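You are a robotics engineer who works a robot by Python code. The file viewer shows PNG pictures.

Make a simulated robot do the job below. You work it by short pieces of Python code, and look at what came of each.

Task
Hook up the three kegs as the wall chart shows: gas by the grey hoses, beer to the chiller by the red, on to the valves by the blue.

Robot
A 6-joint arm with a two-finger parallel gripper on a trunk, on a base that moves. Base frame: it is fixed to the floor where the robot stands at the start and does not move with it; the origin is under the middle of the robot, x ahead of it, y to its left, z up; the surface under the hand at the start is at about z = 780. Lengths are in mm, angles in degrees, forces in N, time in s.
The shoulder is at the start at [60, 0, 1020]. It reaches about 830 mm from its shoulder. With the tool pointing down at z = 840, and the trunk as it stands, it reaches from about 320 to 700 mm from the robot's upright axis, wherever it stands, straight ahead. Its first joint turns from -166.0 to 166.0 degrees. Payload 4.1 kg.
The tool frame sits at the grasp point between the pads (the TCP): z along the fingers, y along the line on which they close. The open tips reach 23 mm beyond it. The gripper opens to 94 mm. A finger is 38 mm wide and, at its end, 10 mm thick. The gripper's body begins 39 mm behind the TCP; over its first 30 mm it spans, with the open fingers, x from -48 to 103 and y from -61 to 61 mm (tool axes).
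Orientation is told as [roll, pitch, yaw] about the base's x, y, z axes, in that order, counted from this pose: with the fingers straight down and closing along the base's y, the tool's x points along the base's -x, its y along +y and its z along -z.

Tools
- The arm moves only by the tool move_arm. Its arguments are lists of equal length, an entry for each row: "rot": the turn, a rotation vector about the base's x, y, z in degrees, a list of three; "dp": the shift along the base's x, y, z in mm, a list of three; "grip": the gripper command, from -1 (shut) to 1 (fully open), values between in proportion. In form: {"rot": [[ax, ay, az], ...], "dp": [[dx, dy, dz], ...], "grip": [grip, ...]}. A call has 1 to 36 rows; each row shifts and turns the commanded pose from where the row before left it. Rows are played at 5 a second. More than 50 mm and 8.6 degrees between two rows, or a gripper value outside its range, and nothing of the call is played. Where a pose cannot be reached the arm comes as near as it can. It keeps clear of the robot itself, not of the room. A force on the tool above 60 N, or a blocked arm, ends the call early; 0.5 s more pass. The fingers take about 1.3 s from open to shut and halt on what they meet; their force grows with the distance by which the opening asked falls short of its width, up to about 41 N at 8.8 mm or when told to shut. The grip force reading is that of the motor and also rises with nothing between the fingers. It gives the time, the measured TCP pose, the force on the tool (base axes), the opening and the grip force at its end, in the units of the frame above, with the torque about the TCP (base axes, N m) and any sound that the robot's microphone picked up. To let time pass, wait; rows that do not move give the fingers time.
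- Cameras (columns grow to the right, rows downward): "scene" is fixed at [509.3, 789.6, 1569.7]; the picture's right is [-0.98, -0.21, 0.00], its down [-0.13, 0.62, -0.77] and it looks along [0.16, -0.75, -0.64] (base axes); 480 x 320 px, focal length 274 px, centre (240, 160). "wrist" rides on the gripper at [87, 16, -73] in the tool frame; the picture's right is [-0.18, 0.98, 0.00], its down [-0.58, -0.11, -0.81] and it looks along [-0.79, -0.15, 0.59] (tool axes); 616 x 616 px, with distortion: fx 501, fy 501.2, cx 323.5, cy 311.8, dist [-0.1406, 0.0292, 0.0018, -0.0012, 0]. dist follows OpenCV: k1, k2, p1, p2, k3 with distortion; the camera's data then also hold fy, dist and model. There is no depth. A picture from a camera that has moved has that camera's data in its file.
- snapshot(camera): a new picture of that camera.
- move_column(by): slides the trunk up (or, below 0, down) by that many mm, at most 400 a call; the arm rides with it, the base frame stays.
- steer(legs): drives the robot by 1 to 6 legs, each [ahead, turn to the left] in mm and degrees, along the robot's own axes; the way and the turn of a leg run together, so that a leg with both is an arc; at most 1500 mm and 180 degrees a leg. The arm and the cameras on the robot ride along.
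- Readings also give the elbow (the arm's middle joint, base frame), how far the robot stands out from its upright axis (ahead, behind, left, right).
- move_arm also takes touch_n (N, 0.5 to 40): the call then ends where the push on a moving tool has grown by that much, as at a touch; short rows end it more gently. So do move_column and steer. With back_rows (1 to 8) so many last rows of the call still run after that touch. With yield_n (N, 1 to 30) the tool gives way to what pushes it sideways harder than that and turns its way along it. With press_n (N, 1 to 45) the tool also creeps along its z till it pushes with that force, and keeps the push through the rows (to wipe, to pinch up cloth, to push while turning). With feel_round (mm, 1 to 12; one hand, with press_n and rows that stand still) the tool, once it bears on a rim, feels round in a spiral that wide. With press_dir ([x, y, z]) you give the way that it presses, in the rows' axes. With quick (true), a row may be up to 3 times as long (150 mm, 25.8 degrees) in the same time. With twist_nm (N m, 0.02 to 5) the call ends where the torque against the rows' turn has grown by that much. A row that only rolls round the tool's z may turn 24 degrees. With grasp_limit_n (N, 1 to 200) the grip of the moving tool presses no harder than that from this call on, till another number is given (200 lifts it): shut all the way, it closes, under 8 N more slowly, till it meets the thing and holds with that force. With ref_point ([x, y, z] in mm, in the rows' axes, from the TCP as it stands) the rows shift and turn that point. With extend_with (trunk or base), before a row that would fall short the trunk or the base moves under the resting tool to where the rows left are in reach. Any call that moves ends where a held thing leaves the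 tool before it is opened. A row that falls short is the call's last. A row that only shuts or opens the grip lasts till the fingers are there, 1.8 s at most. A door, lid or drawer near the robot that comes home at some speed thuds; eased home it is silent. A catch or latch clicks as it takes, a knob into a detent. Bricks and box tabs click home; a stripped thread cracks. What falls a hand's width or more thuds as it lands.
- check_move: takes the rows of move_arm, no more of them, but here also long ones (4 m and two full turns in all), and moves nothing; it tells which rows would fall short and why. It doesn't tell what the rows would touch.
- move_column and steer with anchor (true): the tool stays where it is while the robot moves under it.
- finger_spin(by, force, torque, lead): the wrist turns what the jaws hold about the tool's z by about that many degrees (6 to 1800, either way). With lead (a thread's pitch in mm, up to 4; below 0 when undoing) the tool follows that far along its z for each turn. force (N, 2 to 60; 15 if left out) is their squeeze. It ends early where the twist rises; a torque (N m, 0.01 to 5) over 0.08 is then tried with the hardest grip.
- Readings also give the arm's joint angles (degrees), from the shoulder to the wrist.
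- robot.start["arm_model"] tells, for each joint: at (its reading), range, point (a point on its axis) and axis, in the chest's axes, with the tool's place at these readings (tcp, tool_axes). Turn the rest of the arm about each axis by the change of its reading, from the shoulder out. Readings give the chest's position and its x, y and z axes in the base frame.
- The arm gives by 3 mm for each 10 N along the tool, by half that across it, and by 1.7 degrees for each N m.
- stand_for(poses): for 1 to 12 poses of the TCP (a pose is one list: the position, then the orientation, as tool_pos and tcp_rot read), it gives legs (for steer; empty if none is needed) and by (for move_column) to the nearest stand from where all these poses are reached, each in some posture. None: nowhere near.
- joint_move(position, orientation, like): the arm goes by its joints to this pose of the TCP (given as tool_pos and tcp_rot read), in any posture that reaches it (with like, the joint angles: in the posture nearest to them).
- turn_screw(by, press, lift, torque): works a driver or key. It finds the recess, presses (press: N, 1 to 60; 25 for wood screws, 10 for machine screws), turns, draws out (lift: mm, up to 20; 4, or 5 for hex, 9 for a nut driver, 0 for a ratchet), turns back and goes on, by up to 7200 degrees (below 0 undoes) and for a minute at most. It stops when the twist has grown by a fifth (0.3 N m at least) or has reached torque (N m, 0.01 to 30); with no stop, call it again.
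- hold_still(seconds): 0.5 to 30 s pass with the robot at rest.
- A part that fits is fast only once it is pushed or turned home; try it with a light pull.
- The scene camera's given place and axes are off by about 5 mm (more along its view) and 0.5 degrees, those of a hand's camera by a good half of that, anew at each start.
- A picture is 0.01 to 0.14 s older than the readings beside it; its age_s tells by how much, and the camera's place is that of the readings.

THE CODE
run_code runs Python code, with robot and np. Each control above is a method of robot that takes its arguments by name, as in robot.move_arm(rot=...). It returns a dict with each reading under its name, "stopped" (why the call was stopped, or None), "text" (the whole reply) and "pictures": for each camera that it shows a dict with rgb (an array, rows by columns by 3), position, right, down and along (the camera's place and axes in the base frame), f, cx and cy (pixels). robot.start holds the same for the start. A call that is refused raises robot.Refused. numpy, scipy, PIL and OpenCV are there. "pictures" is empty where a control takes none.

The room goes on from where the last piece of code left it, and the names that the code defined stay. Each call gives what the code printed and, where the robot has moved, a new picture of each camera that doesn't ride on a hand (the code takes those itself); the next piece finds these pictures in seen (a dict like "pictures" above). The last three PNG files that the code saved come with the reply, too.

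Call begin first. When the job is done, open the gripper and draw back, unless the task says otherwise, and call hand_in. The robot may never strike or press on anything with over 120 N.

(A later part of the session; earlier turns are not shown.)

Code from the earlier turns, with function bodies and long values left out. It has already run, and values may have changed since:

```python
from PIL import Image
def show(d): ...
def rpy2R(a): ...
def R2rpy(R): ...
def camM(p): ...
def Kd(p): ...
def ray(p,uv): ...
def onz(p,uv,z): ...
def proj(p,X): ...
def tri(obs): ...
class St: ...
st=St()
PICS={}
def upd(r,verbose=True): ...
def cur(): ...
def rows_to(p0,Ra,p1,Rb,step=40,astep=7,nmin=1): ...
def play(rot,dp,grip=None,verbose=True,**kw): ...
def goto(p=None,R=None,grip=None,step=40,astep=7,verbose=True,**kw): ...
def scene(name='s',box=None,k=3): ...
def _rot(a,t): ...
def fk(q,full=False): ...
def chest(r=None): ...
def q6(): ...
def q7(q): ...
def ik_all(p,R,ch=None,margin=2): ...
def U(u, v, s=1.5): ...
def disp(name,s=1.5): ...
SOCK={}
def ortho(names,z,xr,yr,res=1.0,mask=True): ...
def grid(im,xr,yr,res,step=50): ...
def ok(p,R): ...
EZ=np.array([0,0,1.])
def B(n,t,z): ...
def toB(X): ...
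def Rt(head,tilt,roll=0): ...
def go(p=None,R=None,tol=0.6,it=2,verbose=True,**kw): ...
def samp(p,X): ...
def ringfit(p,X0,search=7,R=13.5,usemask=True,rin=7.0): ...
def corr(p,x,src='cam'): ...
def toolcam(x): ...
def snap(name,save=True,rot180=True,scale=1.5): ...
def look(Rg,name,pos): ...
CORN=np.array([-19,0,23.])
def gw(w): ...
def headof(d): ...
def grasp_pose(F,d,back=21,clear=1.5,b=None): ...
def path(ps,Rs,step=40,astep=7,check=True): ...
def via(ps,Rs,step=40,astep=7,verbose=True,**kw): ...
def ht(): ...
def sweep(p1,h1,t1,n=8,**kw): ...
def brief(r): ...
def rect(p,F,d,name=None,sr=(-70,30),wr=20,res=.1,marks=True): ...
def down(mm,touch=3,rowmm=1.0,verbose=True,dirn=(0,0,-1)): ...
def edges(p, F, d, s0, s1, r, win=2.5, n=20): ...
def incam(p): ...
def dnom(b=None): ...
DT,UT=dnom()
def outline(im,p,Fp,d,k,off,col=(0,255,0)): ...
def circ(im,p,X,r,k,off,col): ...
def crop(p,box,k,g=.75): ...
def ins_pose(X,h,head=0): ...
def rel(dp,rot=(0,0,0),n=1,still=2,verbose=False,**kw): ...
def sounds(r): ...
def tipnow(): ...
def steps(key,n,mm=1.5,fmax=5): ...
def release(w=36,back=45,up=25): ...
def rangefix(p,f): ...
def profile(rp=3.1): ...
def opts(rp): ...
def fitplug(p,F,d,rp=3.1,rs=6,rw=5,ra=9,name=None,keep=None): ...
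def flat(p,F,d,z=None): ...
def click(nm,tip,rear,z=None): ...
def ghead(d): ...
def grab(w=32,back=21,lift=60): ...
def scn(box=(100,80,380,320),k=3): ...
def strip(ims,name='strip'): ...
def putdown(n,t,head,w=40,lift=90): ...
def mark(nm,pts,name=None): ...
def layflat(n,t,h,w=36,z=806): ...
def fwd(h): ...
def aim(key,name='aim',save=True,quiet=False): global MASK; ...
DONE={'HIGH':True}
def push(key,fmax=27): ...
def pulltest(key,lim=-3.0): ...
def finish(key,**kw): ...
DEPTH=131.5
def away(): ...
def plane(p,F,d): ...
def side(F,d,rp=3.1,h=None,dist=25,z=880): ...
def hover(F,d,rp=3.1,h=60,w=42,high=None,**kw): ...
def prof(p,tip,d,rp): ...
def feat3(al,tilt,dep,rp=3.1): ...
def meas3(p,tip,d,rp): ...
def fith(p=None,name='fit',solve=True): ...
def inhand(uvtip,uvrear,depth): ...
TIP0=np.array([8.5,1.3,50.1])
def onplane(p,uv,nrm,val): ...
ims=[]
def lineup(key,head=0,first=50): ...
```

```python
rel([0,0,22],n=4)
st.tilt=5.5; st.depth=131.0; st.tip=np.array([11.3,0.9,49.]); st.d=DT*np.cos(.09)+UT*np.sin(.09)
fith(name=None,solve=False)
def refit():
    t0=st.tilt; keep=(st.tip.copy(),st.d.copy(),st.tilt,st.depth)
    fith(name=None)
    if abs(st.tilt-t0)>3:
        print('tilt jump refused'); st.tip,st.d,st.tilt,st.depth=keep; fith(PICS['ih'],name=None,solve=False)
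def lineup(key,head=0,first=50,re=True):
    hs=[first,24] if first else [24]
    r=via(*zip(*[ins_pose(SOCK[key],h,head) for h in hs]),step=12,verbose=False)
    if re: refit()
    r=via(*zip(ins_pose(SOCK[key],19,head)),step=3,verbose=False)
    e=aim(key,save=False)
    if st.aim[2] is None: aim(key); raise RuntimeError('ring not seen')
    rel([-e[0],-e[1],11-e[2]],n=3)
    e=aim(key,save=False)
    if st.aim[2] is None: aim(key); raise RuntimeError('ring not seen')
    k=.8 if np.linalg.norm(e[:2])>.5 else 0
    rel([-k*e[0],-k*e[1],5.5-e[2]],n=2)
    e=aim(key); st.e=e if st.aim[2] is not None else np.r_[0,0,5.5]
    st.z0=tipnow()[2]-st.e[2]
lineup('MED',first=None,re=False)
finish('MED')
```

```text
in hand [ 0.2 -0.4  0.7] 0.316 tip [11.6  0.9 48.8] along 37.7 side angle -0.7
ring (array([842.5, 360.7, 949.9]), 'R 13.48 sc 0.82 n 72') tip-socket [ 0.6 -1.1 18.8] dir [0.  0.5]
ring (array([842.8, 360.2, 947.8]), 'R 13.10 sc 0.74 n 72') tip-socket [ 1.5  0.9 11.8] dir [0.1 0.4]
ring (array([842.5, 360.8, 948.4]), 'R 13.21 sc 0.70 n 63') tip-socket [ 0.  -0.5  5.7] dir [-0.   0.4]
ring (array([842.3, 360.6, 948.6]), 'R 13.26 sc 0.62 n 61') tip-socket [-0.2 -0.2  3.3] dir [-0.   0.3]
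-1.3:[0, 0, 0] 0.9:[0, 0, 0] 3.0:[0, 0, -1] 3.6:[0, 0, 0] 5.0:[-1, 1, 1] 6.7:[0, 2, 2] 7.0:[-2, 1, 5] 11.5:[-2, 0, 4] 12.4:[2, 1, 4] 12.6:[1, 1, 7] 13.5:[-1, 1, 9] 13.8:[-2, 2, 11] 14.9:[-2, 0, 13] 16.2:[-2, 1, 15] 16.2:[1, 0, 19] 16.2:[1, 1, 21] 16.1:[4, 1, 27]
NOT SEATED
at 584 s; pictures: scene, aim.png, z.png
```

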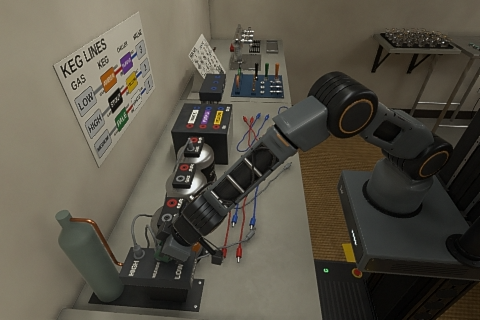

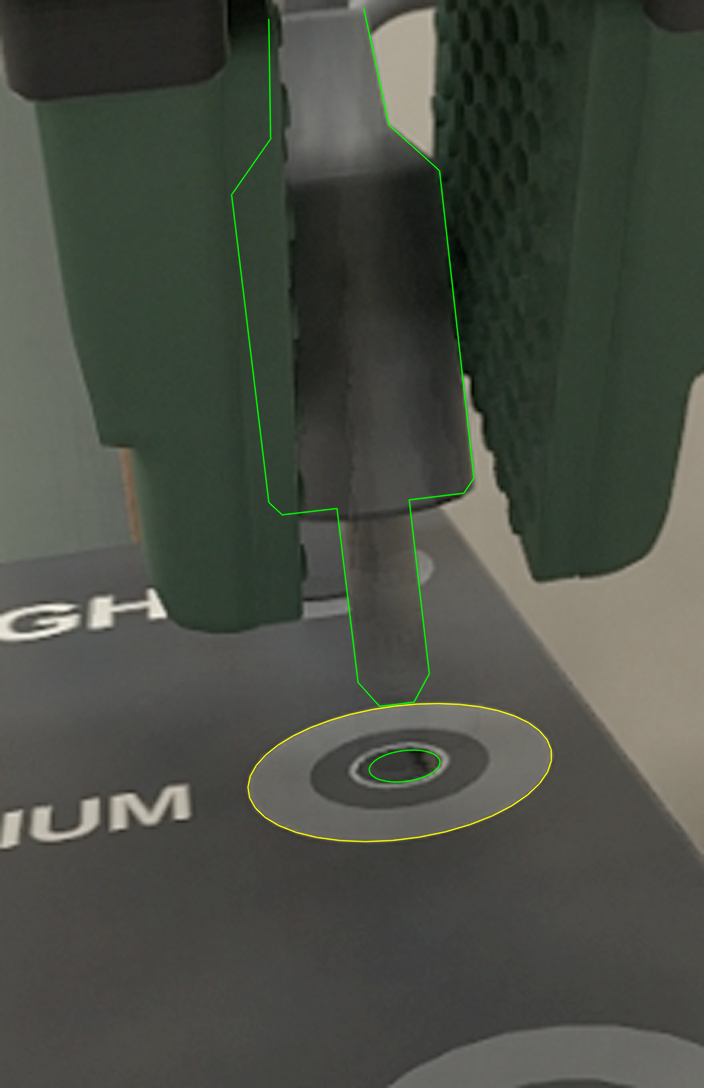

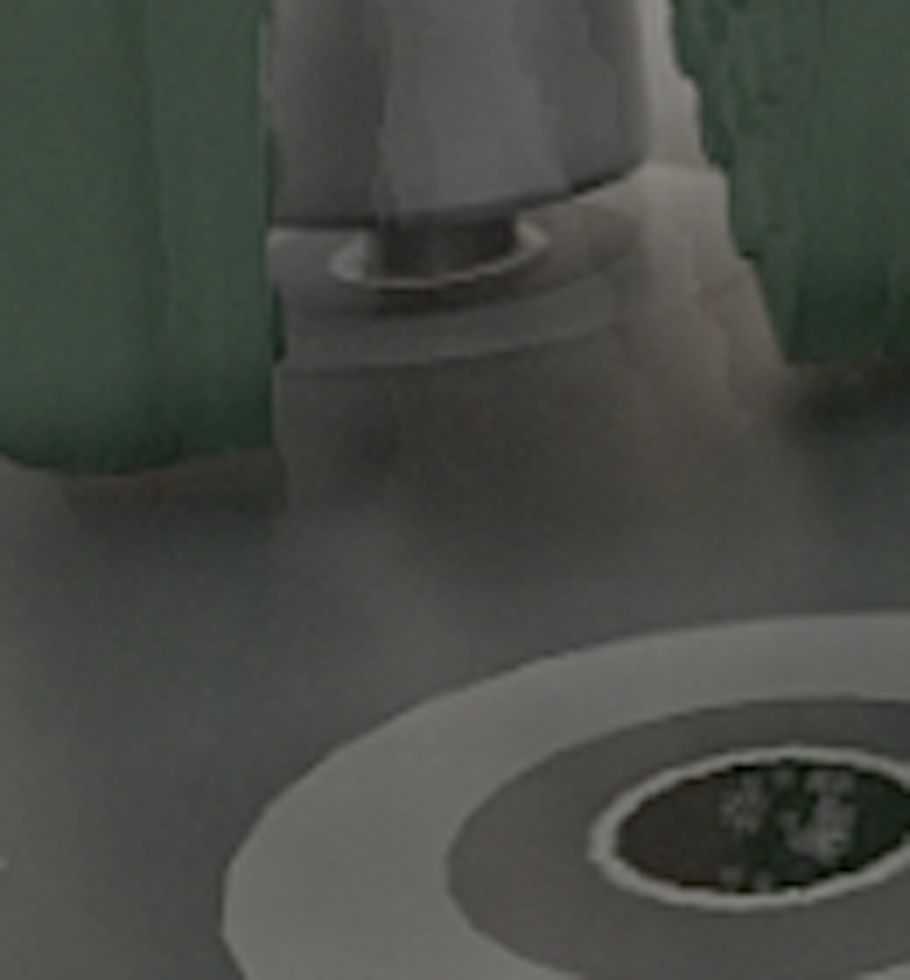

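```python
def unload(lim=1.5):
    r=st.last
    for i in range(10):
        f=np.array(r.get('mean force',r['wrist_force']))
        if f[2]<lim: break
        r=rel(np.r_[.2*f[:2],max(1.0,.4*f[2])],still=3)
    print('unloaded at depth',round(st.z0-tipnow()[2],1),r['mean force'])
def press(key,fmax=27,dmax=22):
    r=st.last; log=[]; snapped=False
    for i in range(20):
        f=np.array(r['mean force']); lat=np.where(np.abs(f[:2])>1.2,f[:2]*.15,0)
        r=rel(np.r_[lat,-2.0],still=3); f=np.array(r['mean force']); dep=st.z0-tipnow()[2]; s=sounds(r)
        log.append('%.1f:%s%s'%(dep,np.round(toB(f)).astype(int).tolist(),s or ''))
        if any('snap' in x for x in s): snapped=True; break
        if r['stopped'] or f[2]>fmax or np.linalg.norm(f[:2])>10 or dep>dmax: break
    print(' '.join(log)); print('SNAP' if snapped else 'NOT SEATED')
    if snapped: r=rel([0,0,-1.5],still=3); print('home',round(st.z0-tipnow()[2],1),r['mean force'],sounds(r))
    return snapped
def regrip(up=5,fw=2):
    unload(); rel([0,0,0],grip=gw(27),still=3); z=tipnow()[2]
    rel(fwd(ht()[0])*fw+EZ*up,n=2); st.z0+=tipnow()[2]-z; snap('rg',save=False); rel([0,0,0],grip=-1,still=3,verbose=True)
regrip()
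okk=press('MED')
Image.fromarray(np.hstack([crop(PICS['rg'],(235,70,405,340),3.5,.6)[::-1,::-1],crop(snap('z',save=False),(235,70,405,340),3.5,.6)[::-1,::-1]])).save('z.png')
```

```text
unloaded at depth 16.2 [-0.6, -1.08, -0.61]
t 590.2 pos [768.5, 467.0, 983.3] ht [ 0.1 35.7] F [0.02, -0.39, 0.33] T [-0.06, -0.05, -0.02] w 15.5 gf 41.5 q [-24, 50, 82, -41, 19, 59]  
16.8:[0, -1, 4] 16.8:[-1, -1, 7] 16.8:[-1, -1, 9] 17.0:[-1, -1, 10]['heard: snap']
SNAP
home 18.7 [-2.61, -2.16, 9.78] []
at 595 s; pictures: scene, z.png
```

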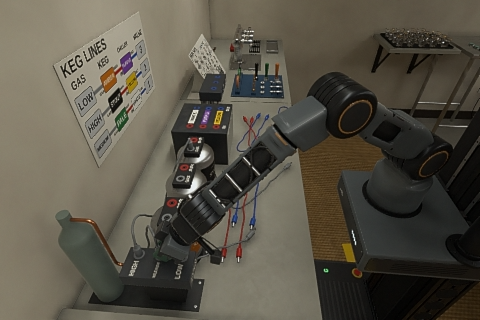

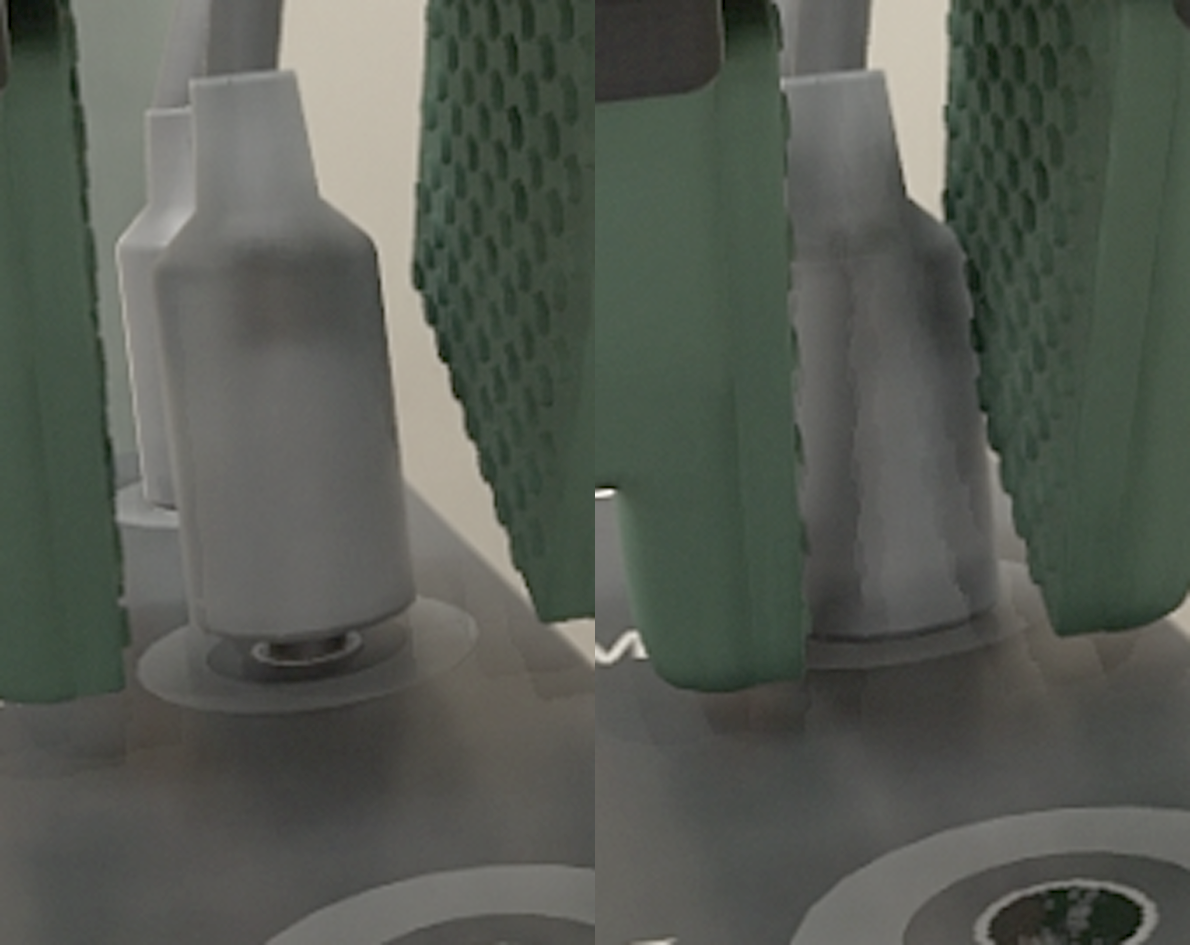

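```python
def finish(key,**kw):
    okk=push(key,fmax=20)
    if not okk and st.z0-tipnow()[2]>12: regrip(); okk=press(key,dmax=24)
    if not okk: return False
    if not pulltest(key): print('PULL TEST FAILED'); return False
    release(**kw); snap('done'); DONE[key]=True; return True
if pulltest('MED'):
    release(); DONE['MED']=True; snap('done'); away()
    sweep(B(600,220,1020),10,-20,step=30,grip=1); snap('b1')
```

```text
pull 0.0:3.6 0.0:0.5 0.1:-0.2 0.7:-0.1 0.7:-2.2 0.7:-3.3
t 604.3 pos [723.6, 463.7, 1012.1] ht [ 0.1 35.3] F [-0.13, 0.27, 0.05] T [0.0, -0.02, -0.01] w 36.0 gf 0.0 q [-26, 40, 94, -47, 18, 67]  
B [ 603.7  220.9 1020.9] t 608.8 pos [568.1, 300.8, 1020.9] ht [  9.8 -20.1] F [0.14, -0.09, 0.11] T [-0.01, 0.05, -0.01] w 93.9 gf 0.0 q [-12, 29, 107, 0, 64, 1]
at 609 s; pictures: scene, done.png, b1.png
```

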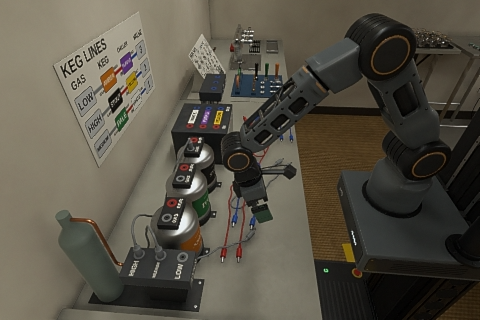

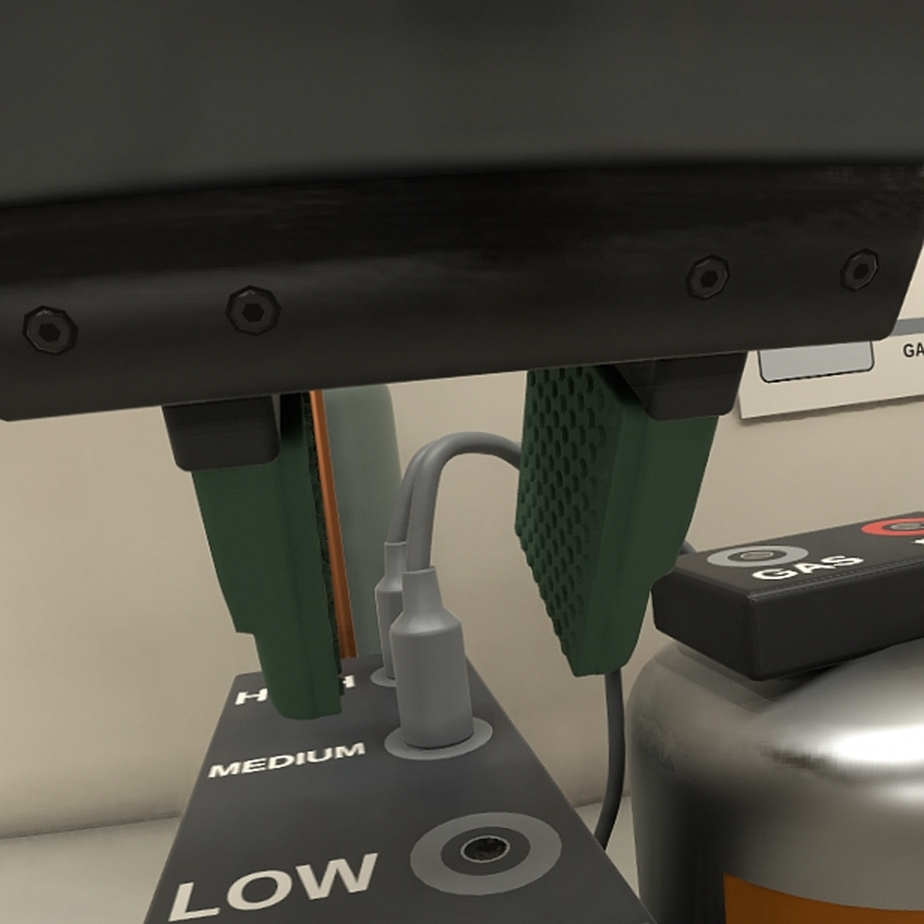

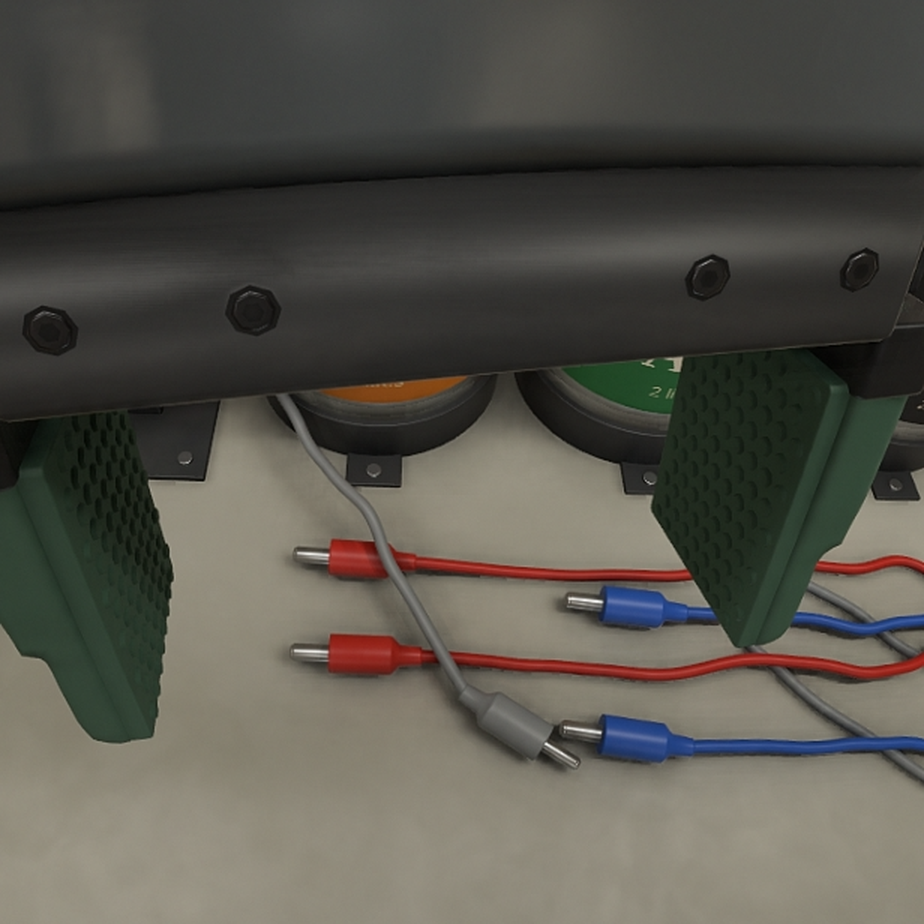

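```python
def vhead(d,pref=None):
    h=headof(-d); alts=[h,h-180 if h>0 else h+180]
    return min(alts,key=lambda a:abs(a-(pref or 0)))
def vhover(F,d,along=-16,w=30,h=None,z=845):
    h=vhead(d) if h is None else h; C=F+along*d; p0,_=cur()
    sweep(np.r_[C[:2],max(z+40,min(p0[2],950))],h,0,grip=gw(w),step=30,verbose=False)
    via([np.r_[C[:2],z]],[Rt(h,0)],step=15,verbose=False)
    snap('hv',save=False); mark('hv',[F+18*d,F,F-42*d]); st.v=(F,d,along,h)
def vgrab(F=None,d=None,z=805.5,lift=25):
    F0,d0,along,h=st.v; F=F0 if F is None else F; d=d0 if d is None else d; h=vhead(d,h); C=F+along*d
    via([np.r_[C[:2],z+20]],[Rt(h,0)],step=8,verbose=False)
    via([np.r_[C[:2],z]],[Rt(h,0)],step=2,touch_n=3)
    rel([0,0,0],grip=-1,still=3,verbose=True); st.vz=cur()[0][2]; rel([0,0,lift],n=3); st.v=(F,d,along,h)
def vplace(n,t,heading,w=26,z=None):
    F,d,along,h=st.v; h2=h+((heading-headof(d)+180)%360-180); C=B(n,t,0)+along*fwd(heading); p0,_=cur()
    sweep(np.r_[C[:2],p0[2]],h2,0,step=10,astep=4,verbose=False)
    via([np.r_[C[:2],z or min(st.vz,806)]],[Rt(h2,0)],step=2,touch_n=2.5,verbose=False)
    rel([0,0,0],grip=gw(w),still=5); rel([0,0,70],n=7); snap('put')
F,d=click('b1',(580,765),(465,693))
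vhover(F,d,along=-21,w=28)
```

```text
plug F [617.7 156.8 788. ] head -122.7 len 58.9
at 613 s; pictures: scene, hv.png
```

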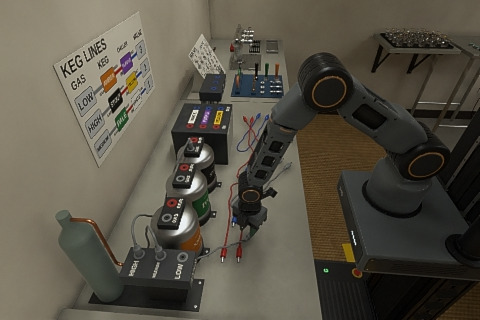

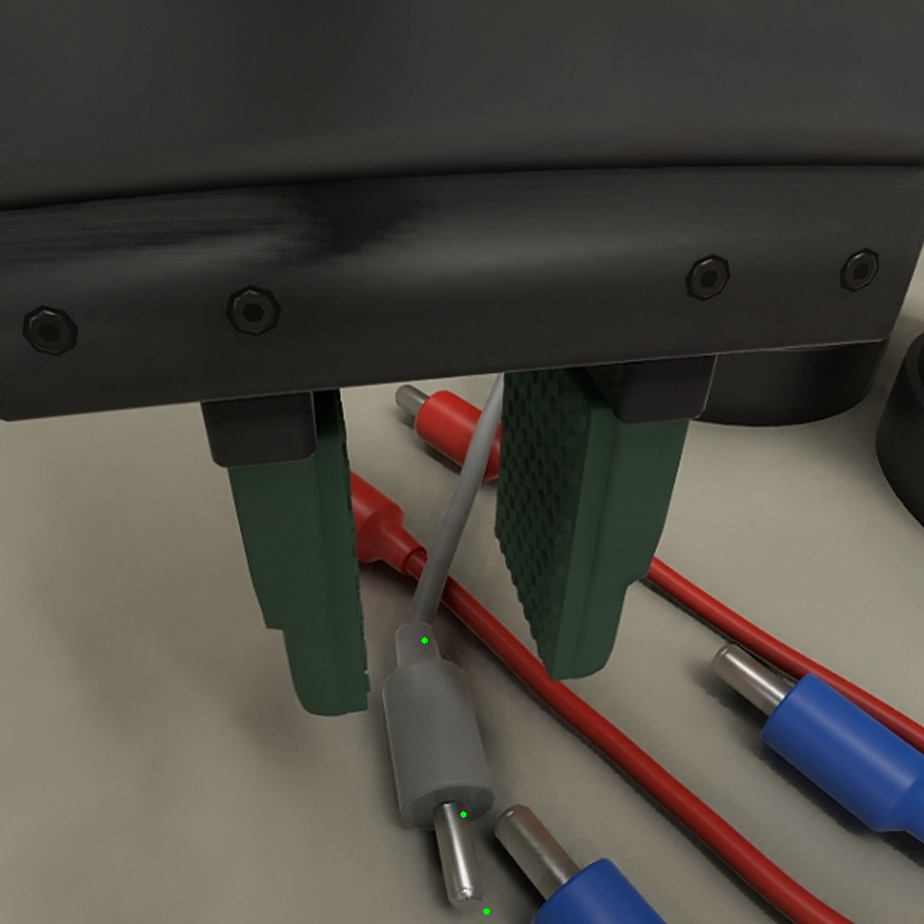

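```python
F,d=click('hv',(464,897),(415,635),z=788.5)
st.v=(F,d,-19,st.v[3])
vgrab(z=808,lift=15)
vplace(570,190,-115)
sweep(B(575,215,930),65,-60,step=25,grip=gw(50)); snap('b1')
```

```text
plug F [616.6 160.  788.5] head -124.0 len 58.5
t 617.2 pos [599.4, 257.3, 808.4] ht [55.9  0.1] F [-0.8, -0.1, 2.1] T [-0.01, -0.03, 0.02] w 28.2 gf 0.0 q [-5, 55, 110, 0, 15, -52] STOP: stopped in row 12: the force on the tool changed by as much as was asked; the commanded pose now lies on the row's line, as far along as the tool got
   >> stopped in row 12: the force on the tool changed by as much as was asked; the commanded pose now lies on the row's line, as far along as the tool got
B [628.8 173.6 808.4] t 617.2 pos [599.4, 257.3, 808.4] ht [55.9  0.1] F [-0.8, -0.1, 2.1] T [-0.01, -0.03, 0.02] w 28.2 gf 0.0 q [-5, 55, 110, 0, 15, -52] STOP: stopped in row 12: the force on the tool changed by as much as was asked; the commanded pose now lies on the row's line, as far along as the tool got
   >> stopped in row 12: the force on the tool changed by as much as was asked; the commanded pose now lies on the row's line, as far along as the tool got
t 618.5 pos [599.5, 257.2, 808.7] ht [55.9  0.2] F [0.13, -0.25, 1.0] T [0.04, -0.02, 0.0] w 16.6 gf 40.3 q [-5, 55, 110, 0, 15, -52]  
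t 624.1 pos [543.1, 284.4, 809.1] ht [64.9  0.2] F [-0.4, 0.4, 0.5] T [-0.01, -0.03, 0.03] w 16.6 gf 41.2 q [-11, 52, 119, 1, 8, -56] STOP: stopped in row 9: the force on the tool changed by as much as was asked; the commanded pose now lies on the row's line, as far along as the tool got
   >> stopped in row 9: the force on the tool changed by as much as was asked; the commanded pose now lies on the row's line, as far along as the tool got
B [573.  211.1 930. ] t 631.5 pos [539.1, 286.9, 930.0] ht [ 65.  -59.9] F [0.27, 0.24, 0.11] T [0.02, 0.0, 0.0] w 49.6 gf 0.1 q [-27, 54, 99, -33, 82, -17]
at 632 s; pictures: scene, put.png, b1.png
```

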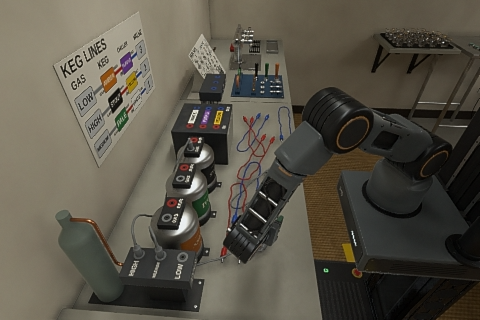

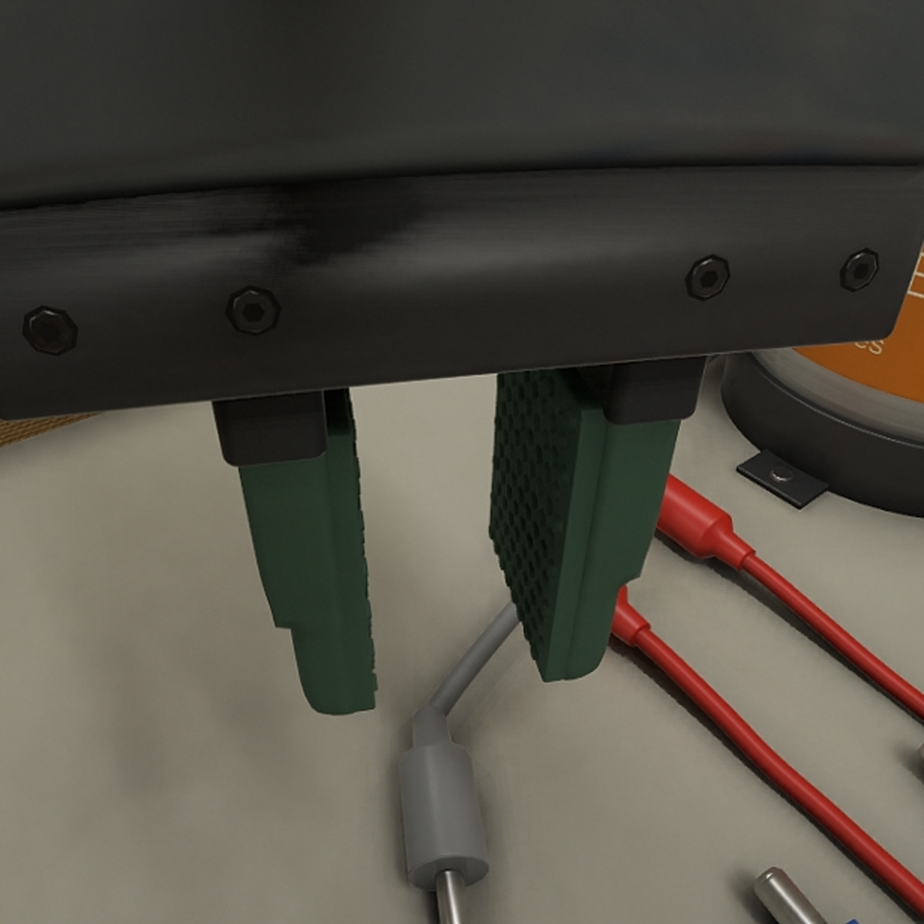

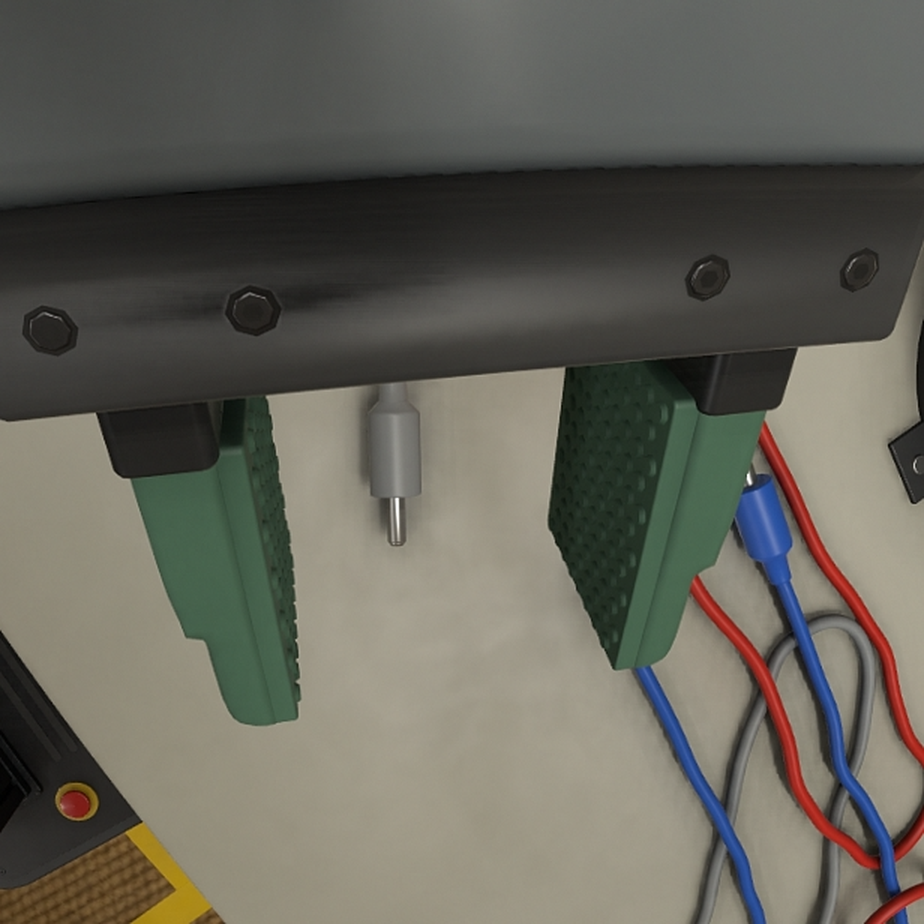

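```python
def play(rot,dp,grip=None,verbose=True,**kw):
    if grip is not None: st.grip=grip
    r=None
    for i in range(0,len(rot),36):
        a=[[float(x) for x in v] for v in rot[i:i+36]]; b=[[float(x) for x in v] for v in dp[i:i+36]]
        r=robot.move_arm(rot=a,dp=b,grip=[float(st.grip)]*len(a),**kw); upd(r,False)
        if r['stopped']: break
    if verbose: brief(r)
    elif r['stopped']: print('  [stop]',r['stopped'][:60])
    else:
        s=sounds(r)
        if s and not any('snap' in x for x in s): print('  [note]',s)
    return r
def grab(w=32,back=22.5,lift=60):
    pg,Rg=grasp_pose(st.F,st.dw,back)
    via([pg+[0,0,22]],[Rg],step=15,grip=gw(w),verbose=False)
    p=snap('hv',save=False); F2,d2,sc,x=fitplug(p,st.F,st.dw,st.rp,rs=3,rw=3,ra=3); F2,d2=flat(p,F2,d2); print('fit',x,round(sc,3)); st.F,st.dw=F2,d2
    pg,Rg=grasp_pose(st.F,st.dw,back)
    via([pg+[0,0,5]],[Rg],step=6,verbose=False,touch_n=6)
    r=down(14,verbose=False) if not st.last['stopped'] else st.last
    p,R=cur(); print('corner z',round((p+R@CORN)[2],1),'F',r['wrist_force'])
    if not 777<(p+R@CORN)[2]<782.5: snap('hv'); raise RuntimeError('touch at odd height')
    close(back,lift)
def close(back=22.5,lift=60):
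    snap('pre',save=False)
    rel([0,0,1.0],grip=gw(23)); r=rel([0,0,0],grip=-1,still=3); print('width',r['gripper_width'],r['mean force'])
    r=rel([0,0,lift],n=max(3,int(lift/10)),verbose=True)
    st.depth=DEPTH; st.tilt=0; st.d=DT.copy(); st.tip=TIP0+(back-21)*DT; fith()
F,d=click('b1',(398,545),(393,376))
hover(F,d); grab()
```

```text
plug F [569.8 192.4 788. ] head -118.7 len 58.0
fit [ 0.4 -1.4 -0.4] 0.218 [568.4 192.8 788. ] -119.1
fit [-0.   0.   0.2] 0.247
  [stop] stopped in row 10: the force on the tool changed by as much 
corner z 780.2 F [1.2, -0.5, 0.1]
width 16.4 [0.22, 0.38, 0.16]
t 643.4 pos [550.6, 297.8, 869.2] ht [ 60.7 -60. ] F [0.46, 0.05, 0.07] T [0.0, -0.01, 0.0] w 16.4 gf 40.3 q [-26, 66, 88, -30, 82, -15]  
al,tilt,dep [ 23.2  -2.2 131. ] res [ 0.1 -0.4  0.6 -0.4]
in hand [ 2.2 -0.1  0.4] 0.367 tip [ 9.2  0.9 55.2] along 42.0 side angle -0.6
at 643 s; pictures: scene, hv.png, fit.png
```

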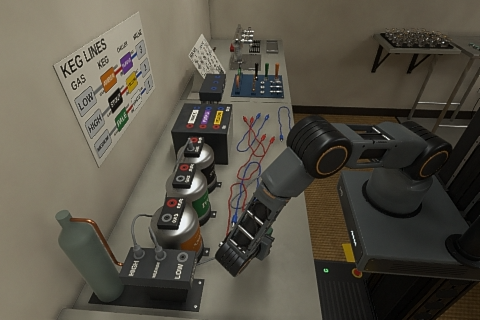

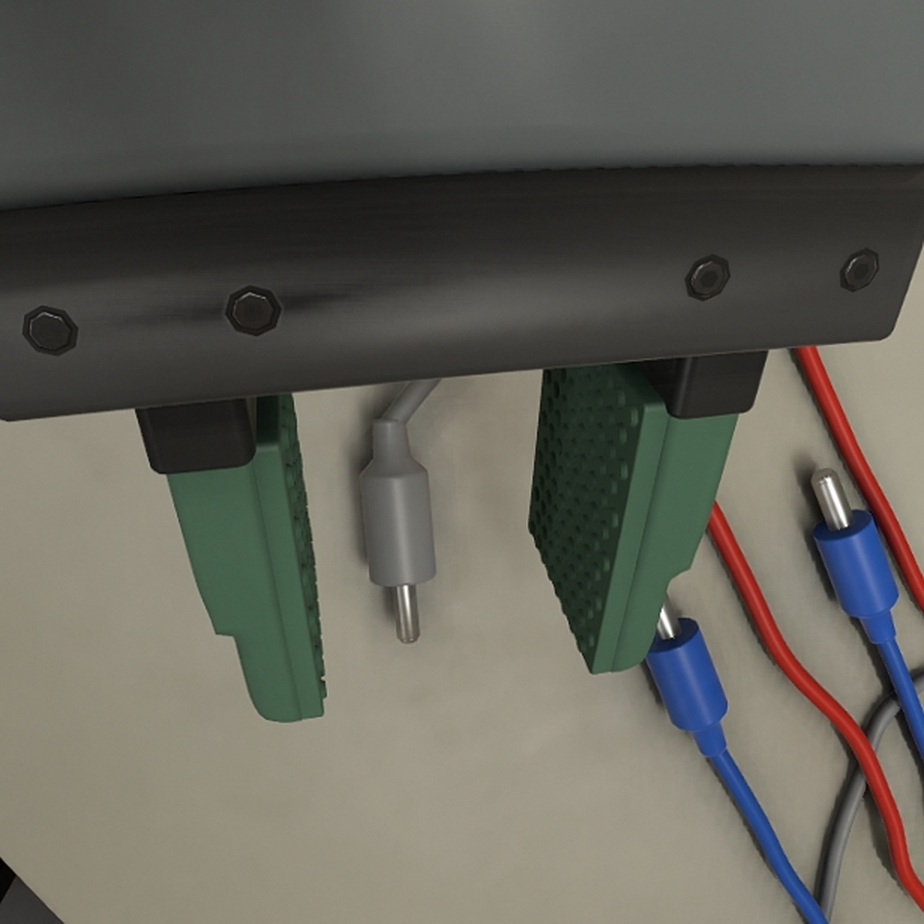

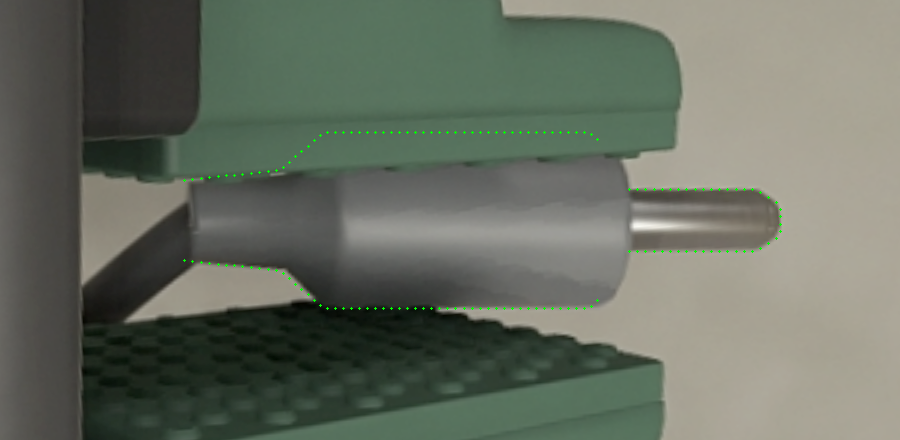

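```python
ims=[]
sweep(B(590,150,1060),30,-25,step=20,astep=4,verbose=False)
sweep(B(690,-80,1260),0,25,step=20,astep=4,touch_n=3); ims.append(scn((100,60,300,300),3))
sweep(B(885,-120,1205),0,42,step=15,astep=4,touch_n=3); ims.append(scn((100,60,300,300),3))
strip(ims)
```

```text
B [ 690.5  -78.9 1261. ] t 660.5 pos [694.8, 15.5, 1261.0] ht [ 0.2 24.9] F [0.12, 1.73, -2.41] T [-0.02, 0.05, 0.06] w 16.4 gf 40.8 q [30, 14, 86, 14, 59, -36]  
  [stop] stopped in row 16: the force on the tool changed by as much 
B [ 870.4 -117.4 1207.6] t 670.1 pos [878.3, 1.8, 1207.6] ht [ 0.1 41.1] F [-0.8, 1.9, -2.1] T [-0.04, 0.03, 0.14] w 16.4 gf 41.0 q [26, 46, 49, 23, 49, -36] STOP: stopped in row 16: the force on the tool changed by as much as was asked; the commanded pose now lies on the row's line, as far along as the tool got
   >> stopped in row 16: the force on the tool changed by as much as was asked; the commanded pose now lies on the row's line, as far along as the tool got
at 670 s; pictures: scene, strip.png
```

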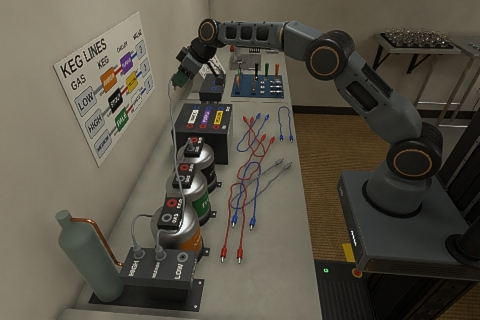

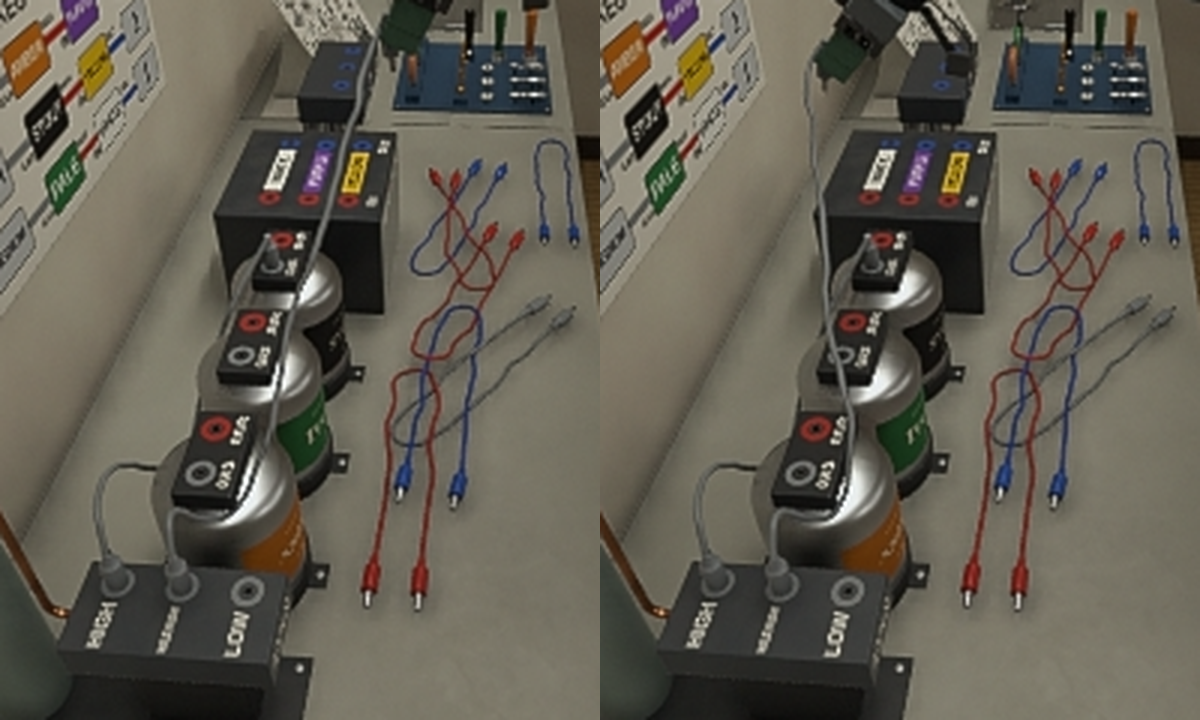

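```python
ims=[]
sweep(B(720,20,1220),0,35,step=20,astep=4,verbose=False)
sweep(B(600,330,1280),0,35,step=20,astep=4); ims.append(scn((100,100,330,320),3))
sweep(B(620,330,1480),0,50,step=15,astep=4,touch_n=3); ims.append(scn((100,100,330,320),3))
strip(ims)
```

```text
B [ 600.   331.4 1280.7] t 679.2 pos [549.5, 409.8, 1280.7] ht [-0.  34.9] F [-0.13, 0.8, -0.72] T [0.04, 0.01, 0.0] w 16.4 gf 40.3 q [-35, -8, 111, -25, 50, 45]  
B [ 619.2  328.9 1480.1] t 687.9 pos [568.8, 409.9, 1480.1] ht [-0.  49.9] F [0.57, 0.06, -0.41] T [0.01, -0.02, 0.03] w 16.4 gf 40.7 q [-36, -6, 80, -29, 65, 38]
at 688 s; pictures: scene, strip.png
```

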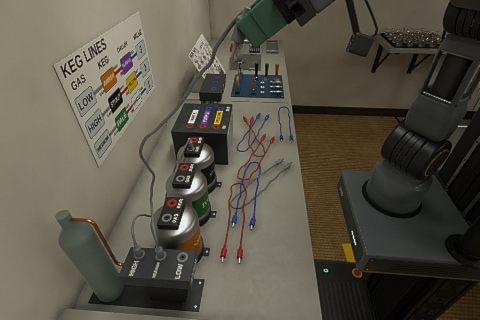

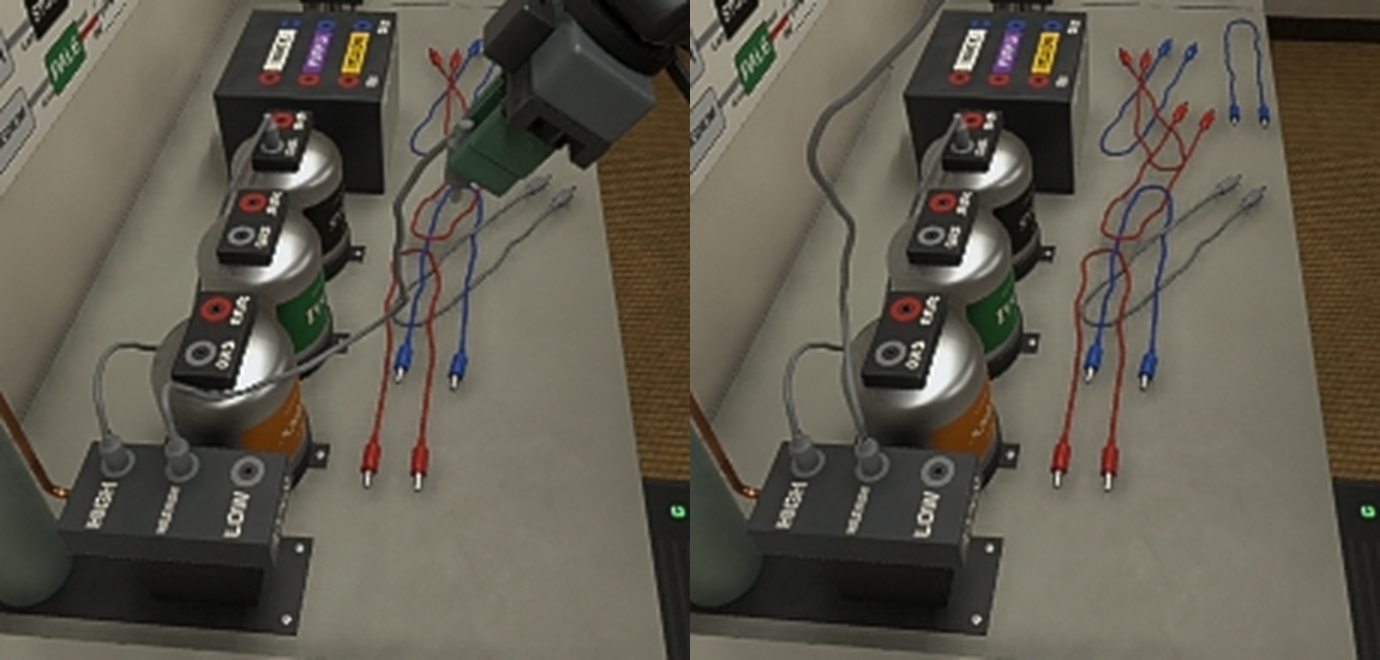

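```python
ims=[]
via([B(780,100,1440),B(855,-40,1330),B(895,-110,1210)],[Rt(0,55),Rt(0,55),Rt(0,48)],step=15,touch_n=3); ims.append(scn((100,60,300,300),3))
via([B(900,20,1130),B(890,110,1110)],[Rt(0,40),Rt(0,33)],step=15); ims.append(scn((100,60,300,300),3))
strip(ims)
```

```text
B [ 894.5 -110.4 1207.5] t 713.7 pos [901.2, 12.0, 1207.5] ht [-0.1 48.7] F [-0.31, 0.16, -0.09] T [-0.02, 0.03, 0.01] w 16.4 gf 41.0 q [25, 48, 50, 30, 40, -41]  
B [ 889.7  111.5 1114.6] t 717.8 pos [866.3, 231.2, 1114.6] ht [ 0.1 32.9] F [-0.2, 0.4, -0.33] T [-0.02, 0.02, -0.04] w 16.4 gf 41.5 q [3, 44, 68, 3, 36, -6]
at 718 s; pictures: scene, strip.png
```

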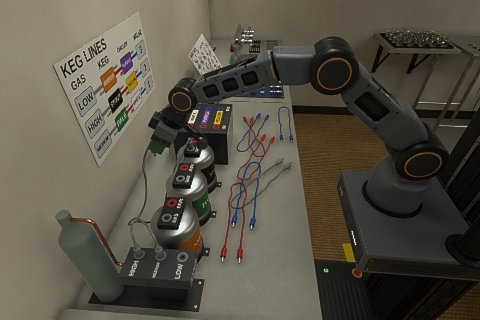

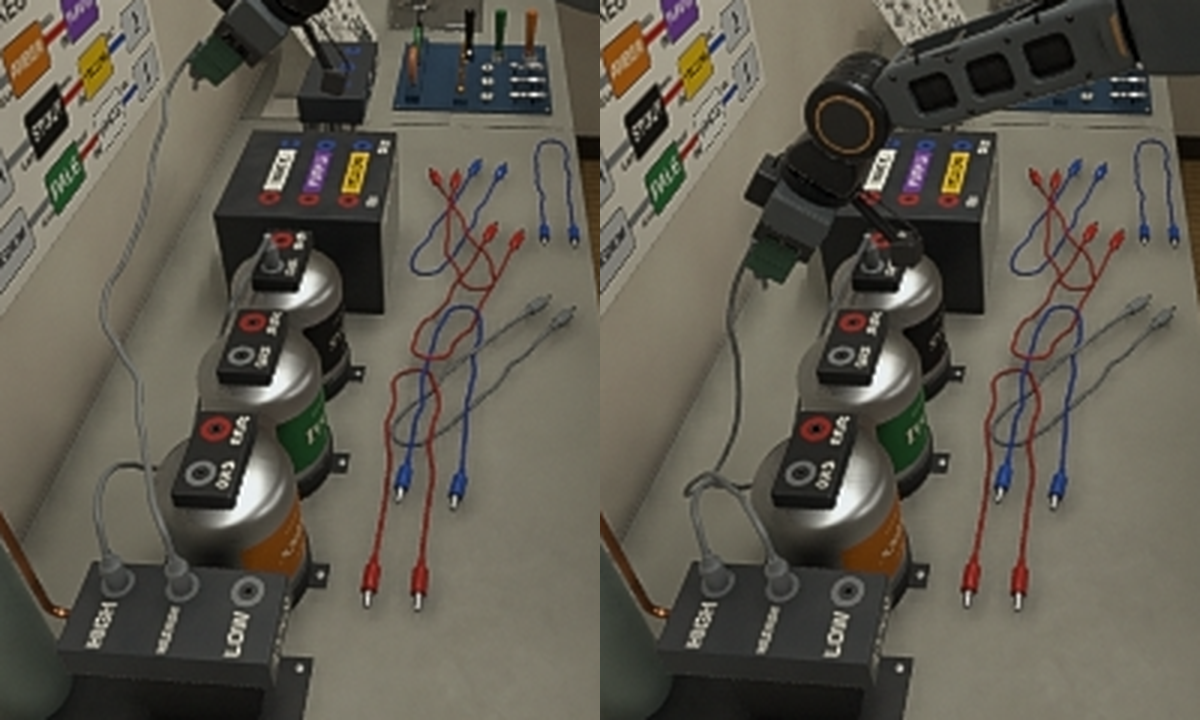

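```python
lineup('P_gas'); finish('P_gas')
```

```text
al,tilt,dep [ 21.9   1.1 130. ] res [ 0.6 -2.   2.7 -1.9]
in hand [0.2 0.  0.2] 0.43 tip [11.3  1.3 52.1] along 40.3 side angle -0.4
tilt jump refused
in hand [0.2 0.  0.2] 0.43 tip [ 9.3  0.8 55.3] along 42.2 side angle -0.8
ring (array([848.9, 115.2, 979.4]), 'R 13.43 sc 0.71 n 72') tip-socket [-1.2 -1.1 16.3] dir [-0.4 -0.1]
ring (array([849.4, 114.7, 979.2]), 'R 13.41 sc 0.70 n 72') tip-socket [-1.1  0.4 12.2] dir [-0.3 -0.1]
ring (array([848.8, 114.7, 979.3]), 'R 13.45 sc 0.60 n 61') tip-socket [ 0.7 -0.7  4.5] dir [-0.3 -0.1]
ring (array([849.1, 114.6, 979. ]), 'R 13.39 sc 0.59 n 60') tip-socket [0.5 0.6 2.8] dir [-0.3 -0.1]
1.5:[0, 0, 0] 2.8:[0, 0, 0] 3.8:[0, 0, 0] 6.3:[-1, -1, 0] 6.7:[-2, -1, 1] 8.1:[-3, -2, 3] 9.0:[-2, -1, 4] 11.5:[-1, -2, 4] 12.3:[-1, -1, 4] 14.1:[-1, 0, 5] 13.5:[-1, 0, 8] 14.7:[-1, -1, 10] 15.0:[-1, -1, 11] 16.3:[-2, 0, 15] 19.7:[-1, 0, 12]['heard: snap']
SNAP
home 19.8 [-3.19, -2.34, 14.13] []
pull 0.0:5.6 0.1:1.1 0.1:-0.1 0.1:-3.0 0.0:-5.7
t 747.6 pos [763.9, 218.9, 1039.9] ht [-0.1 27.6] F [-0.25, 0.03, -0.27] T [0.03, 0.0, -0.01] w 35.4 gf 0.0 q [4, 33, 98, 7, 22, -10]
at 748 s; pictures: scene, aim.png, done.png
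```

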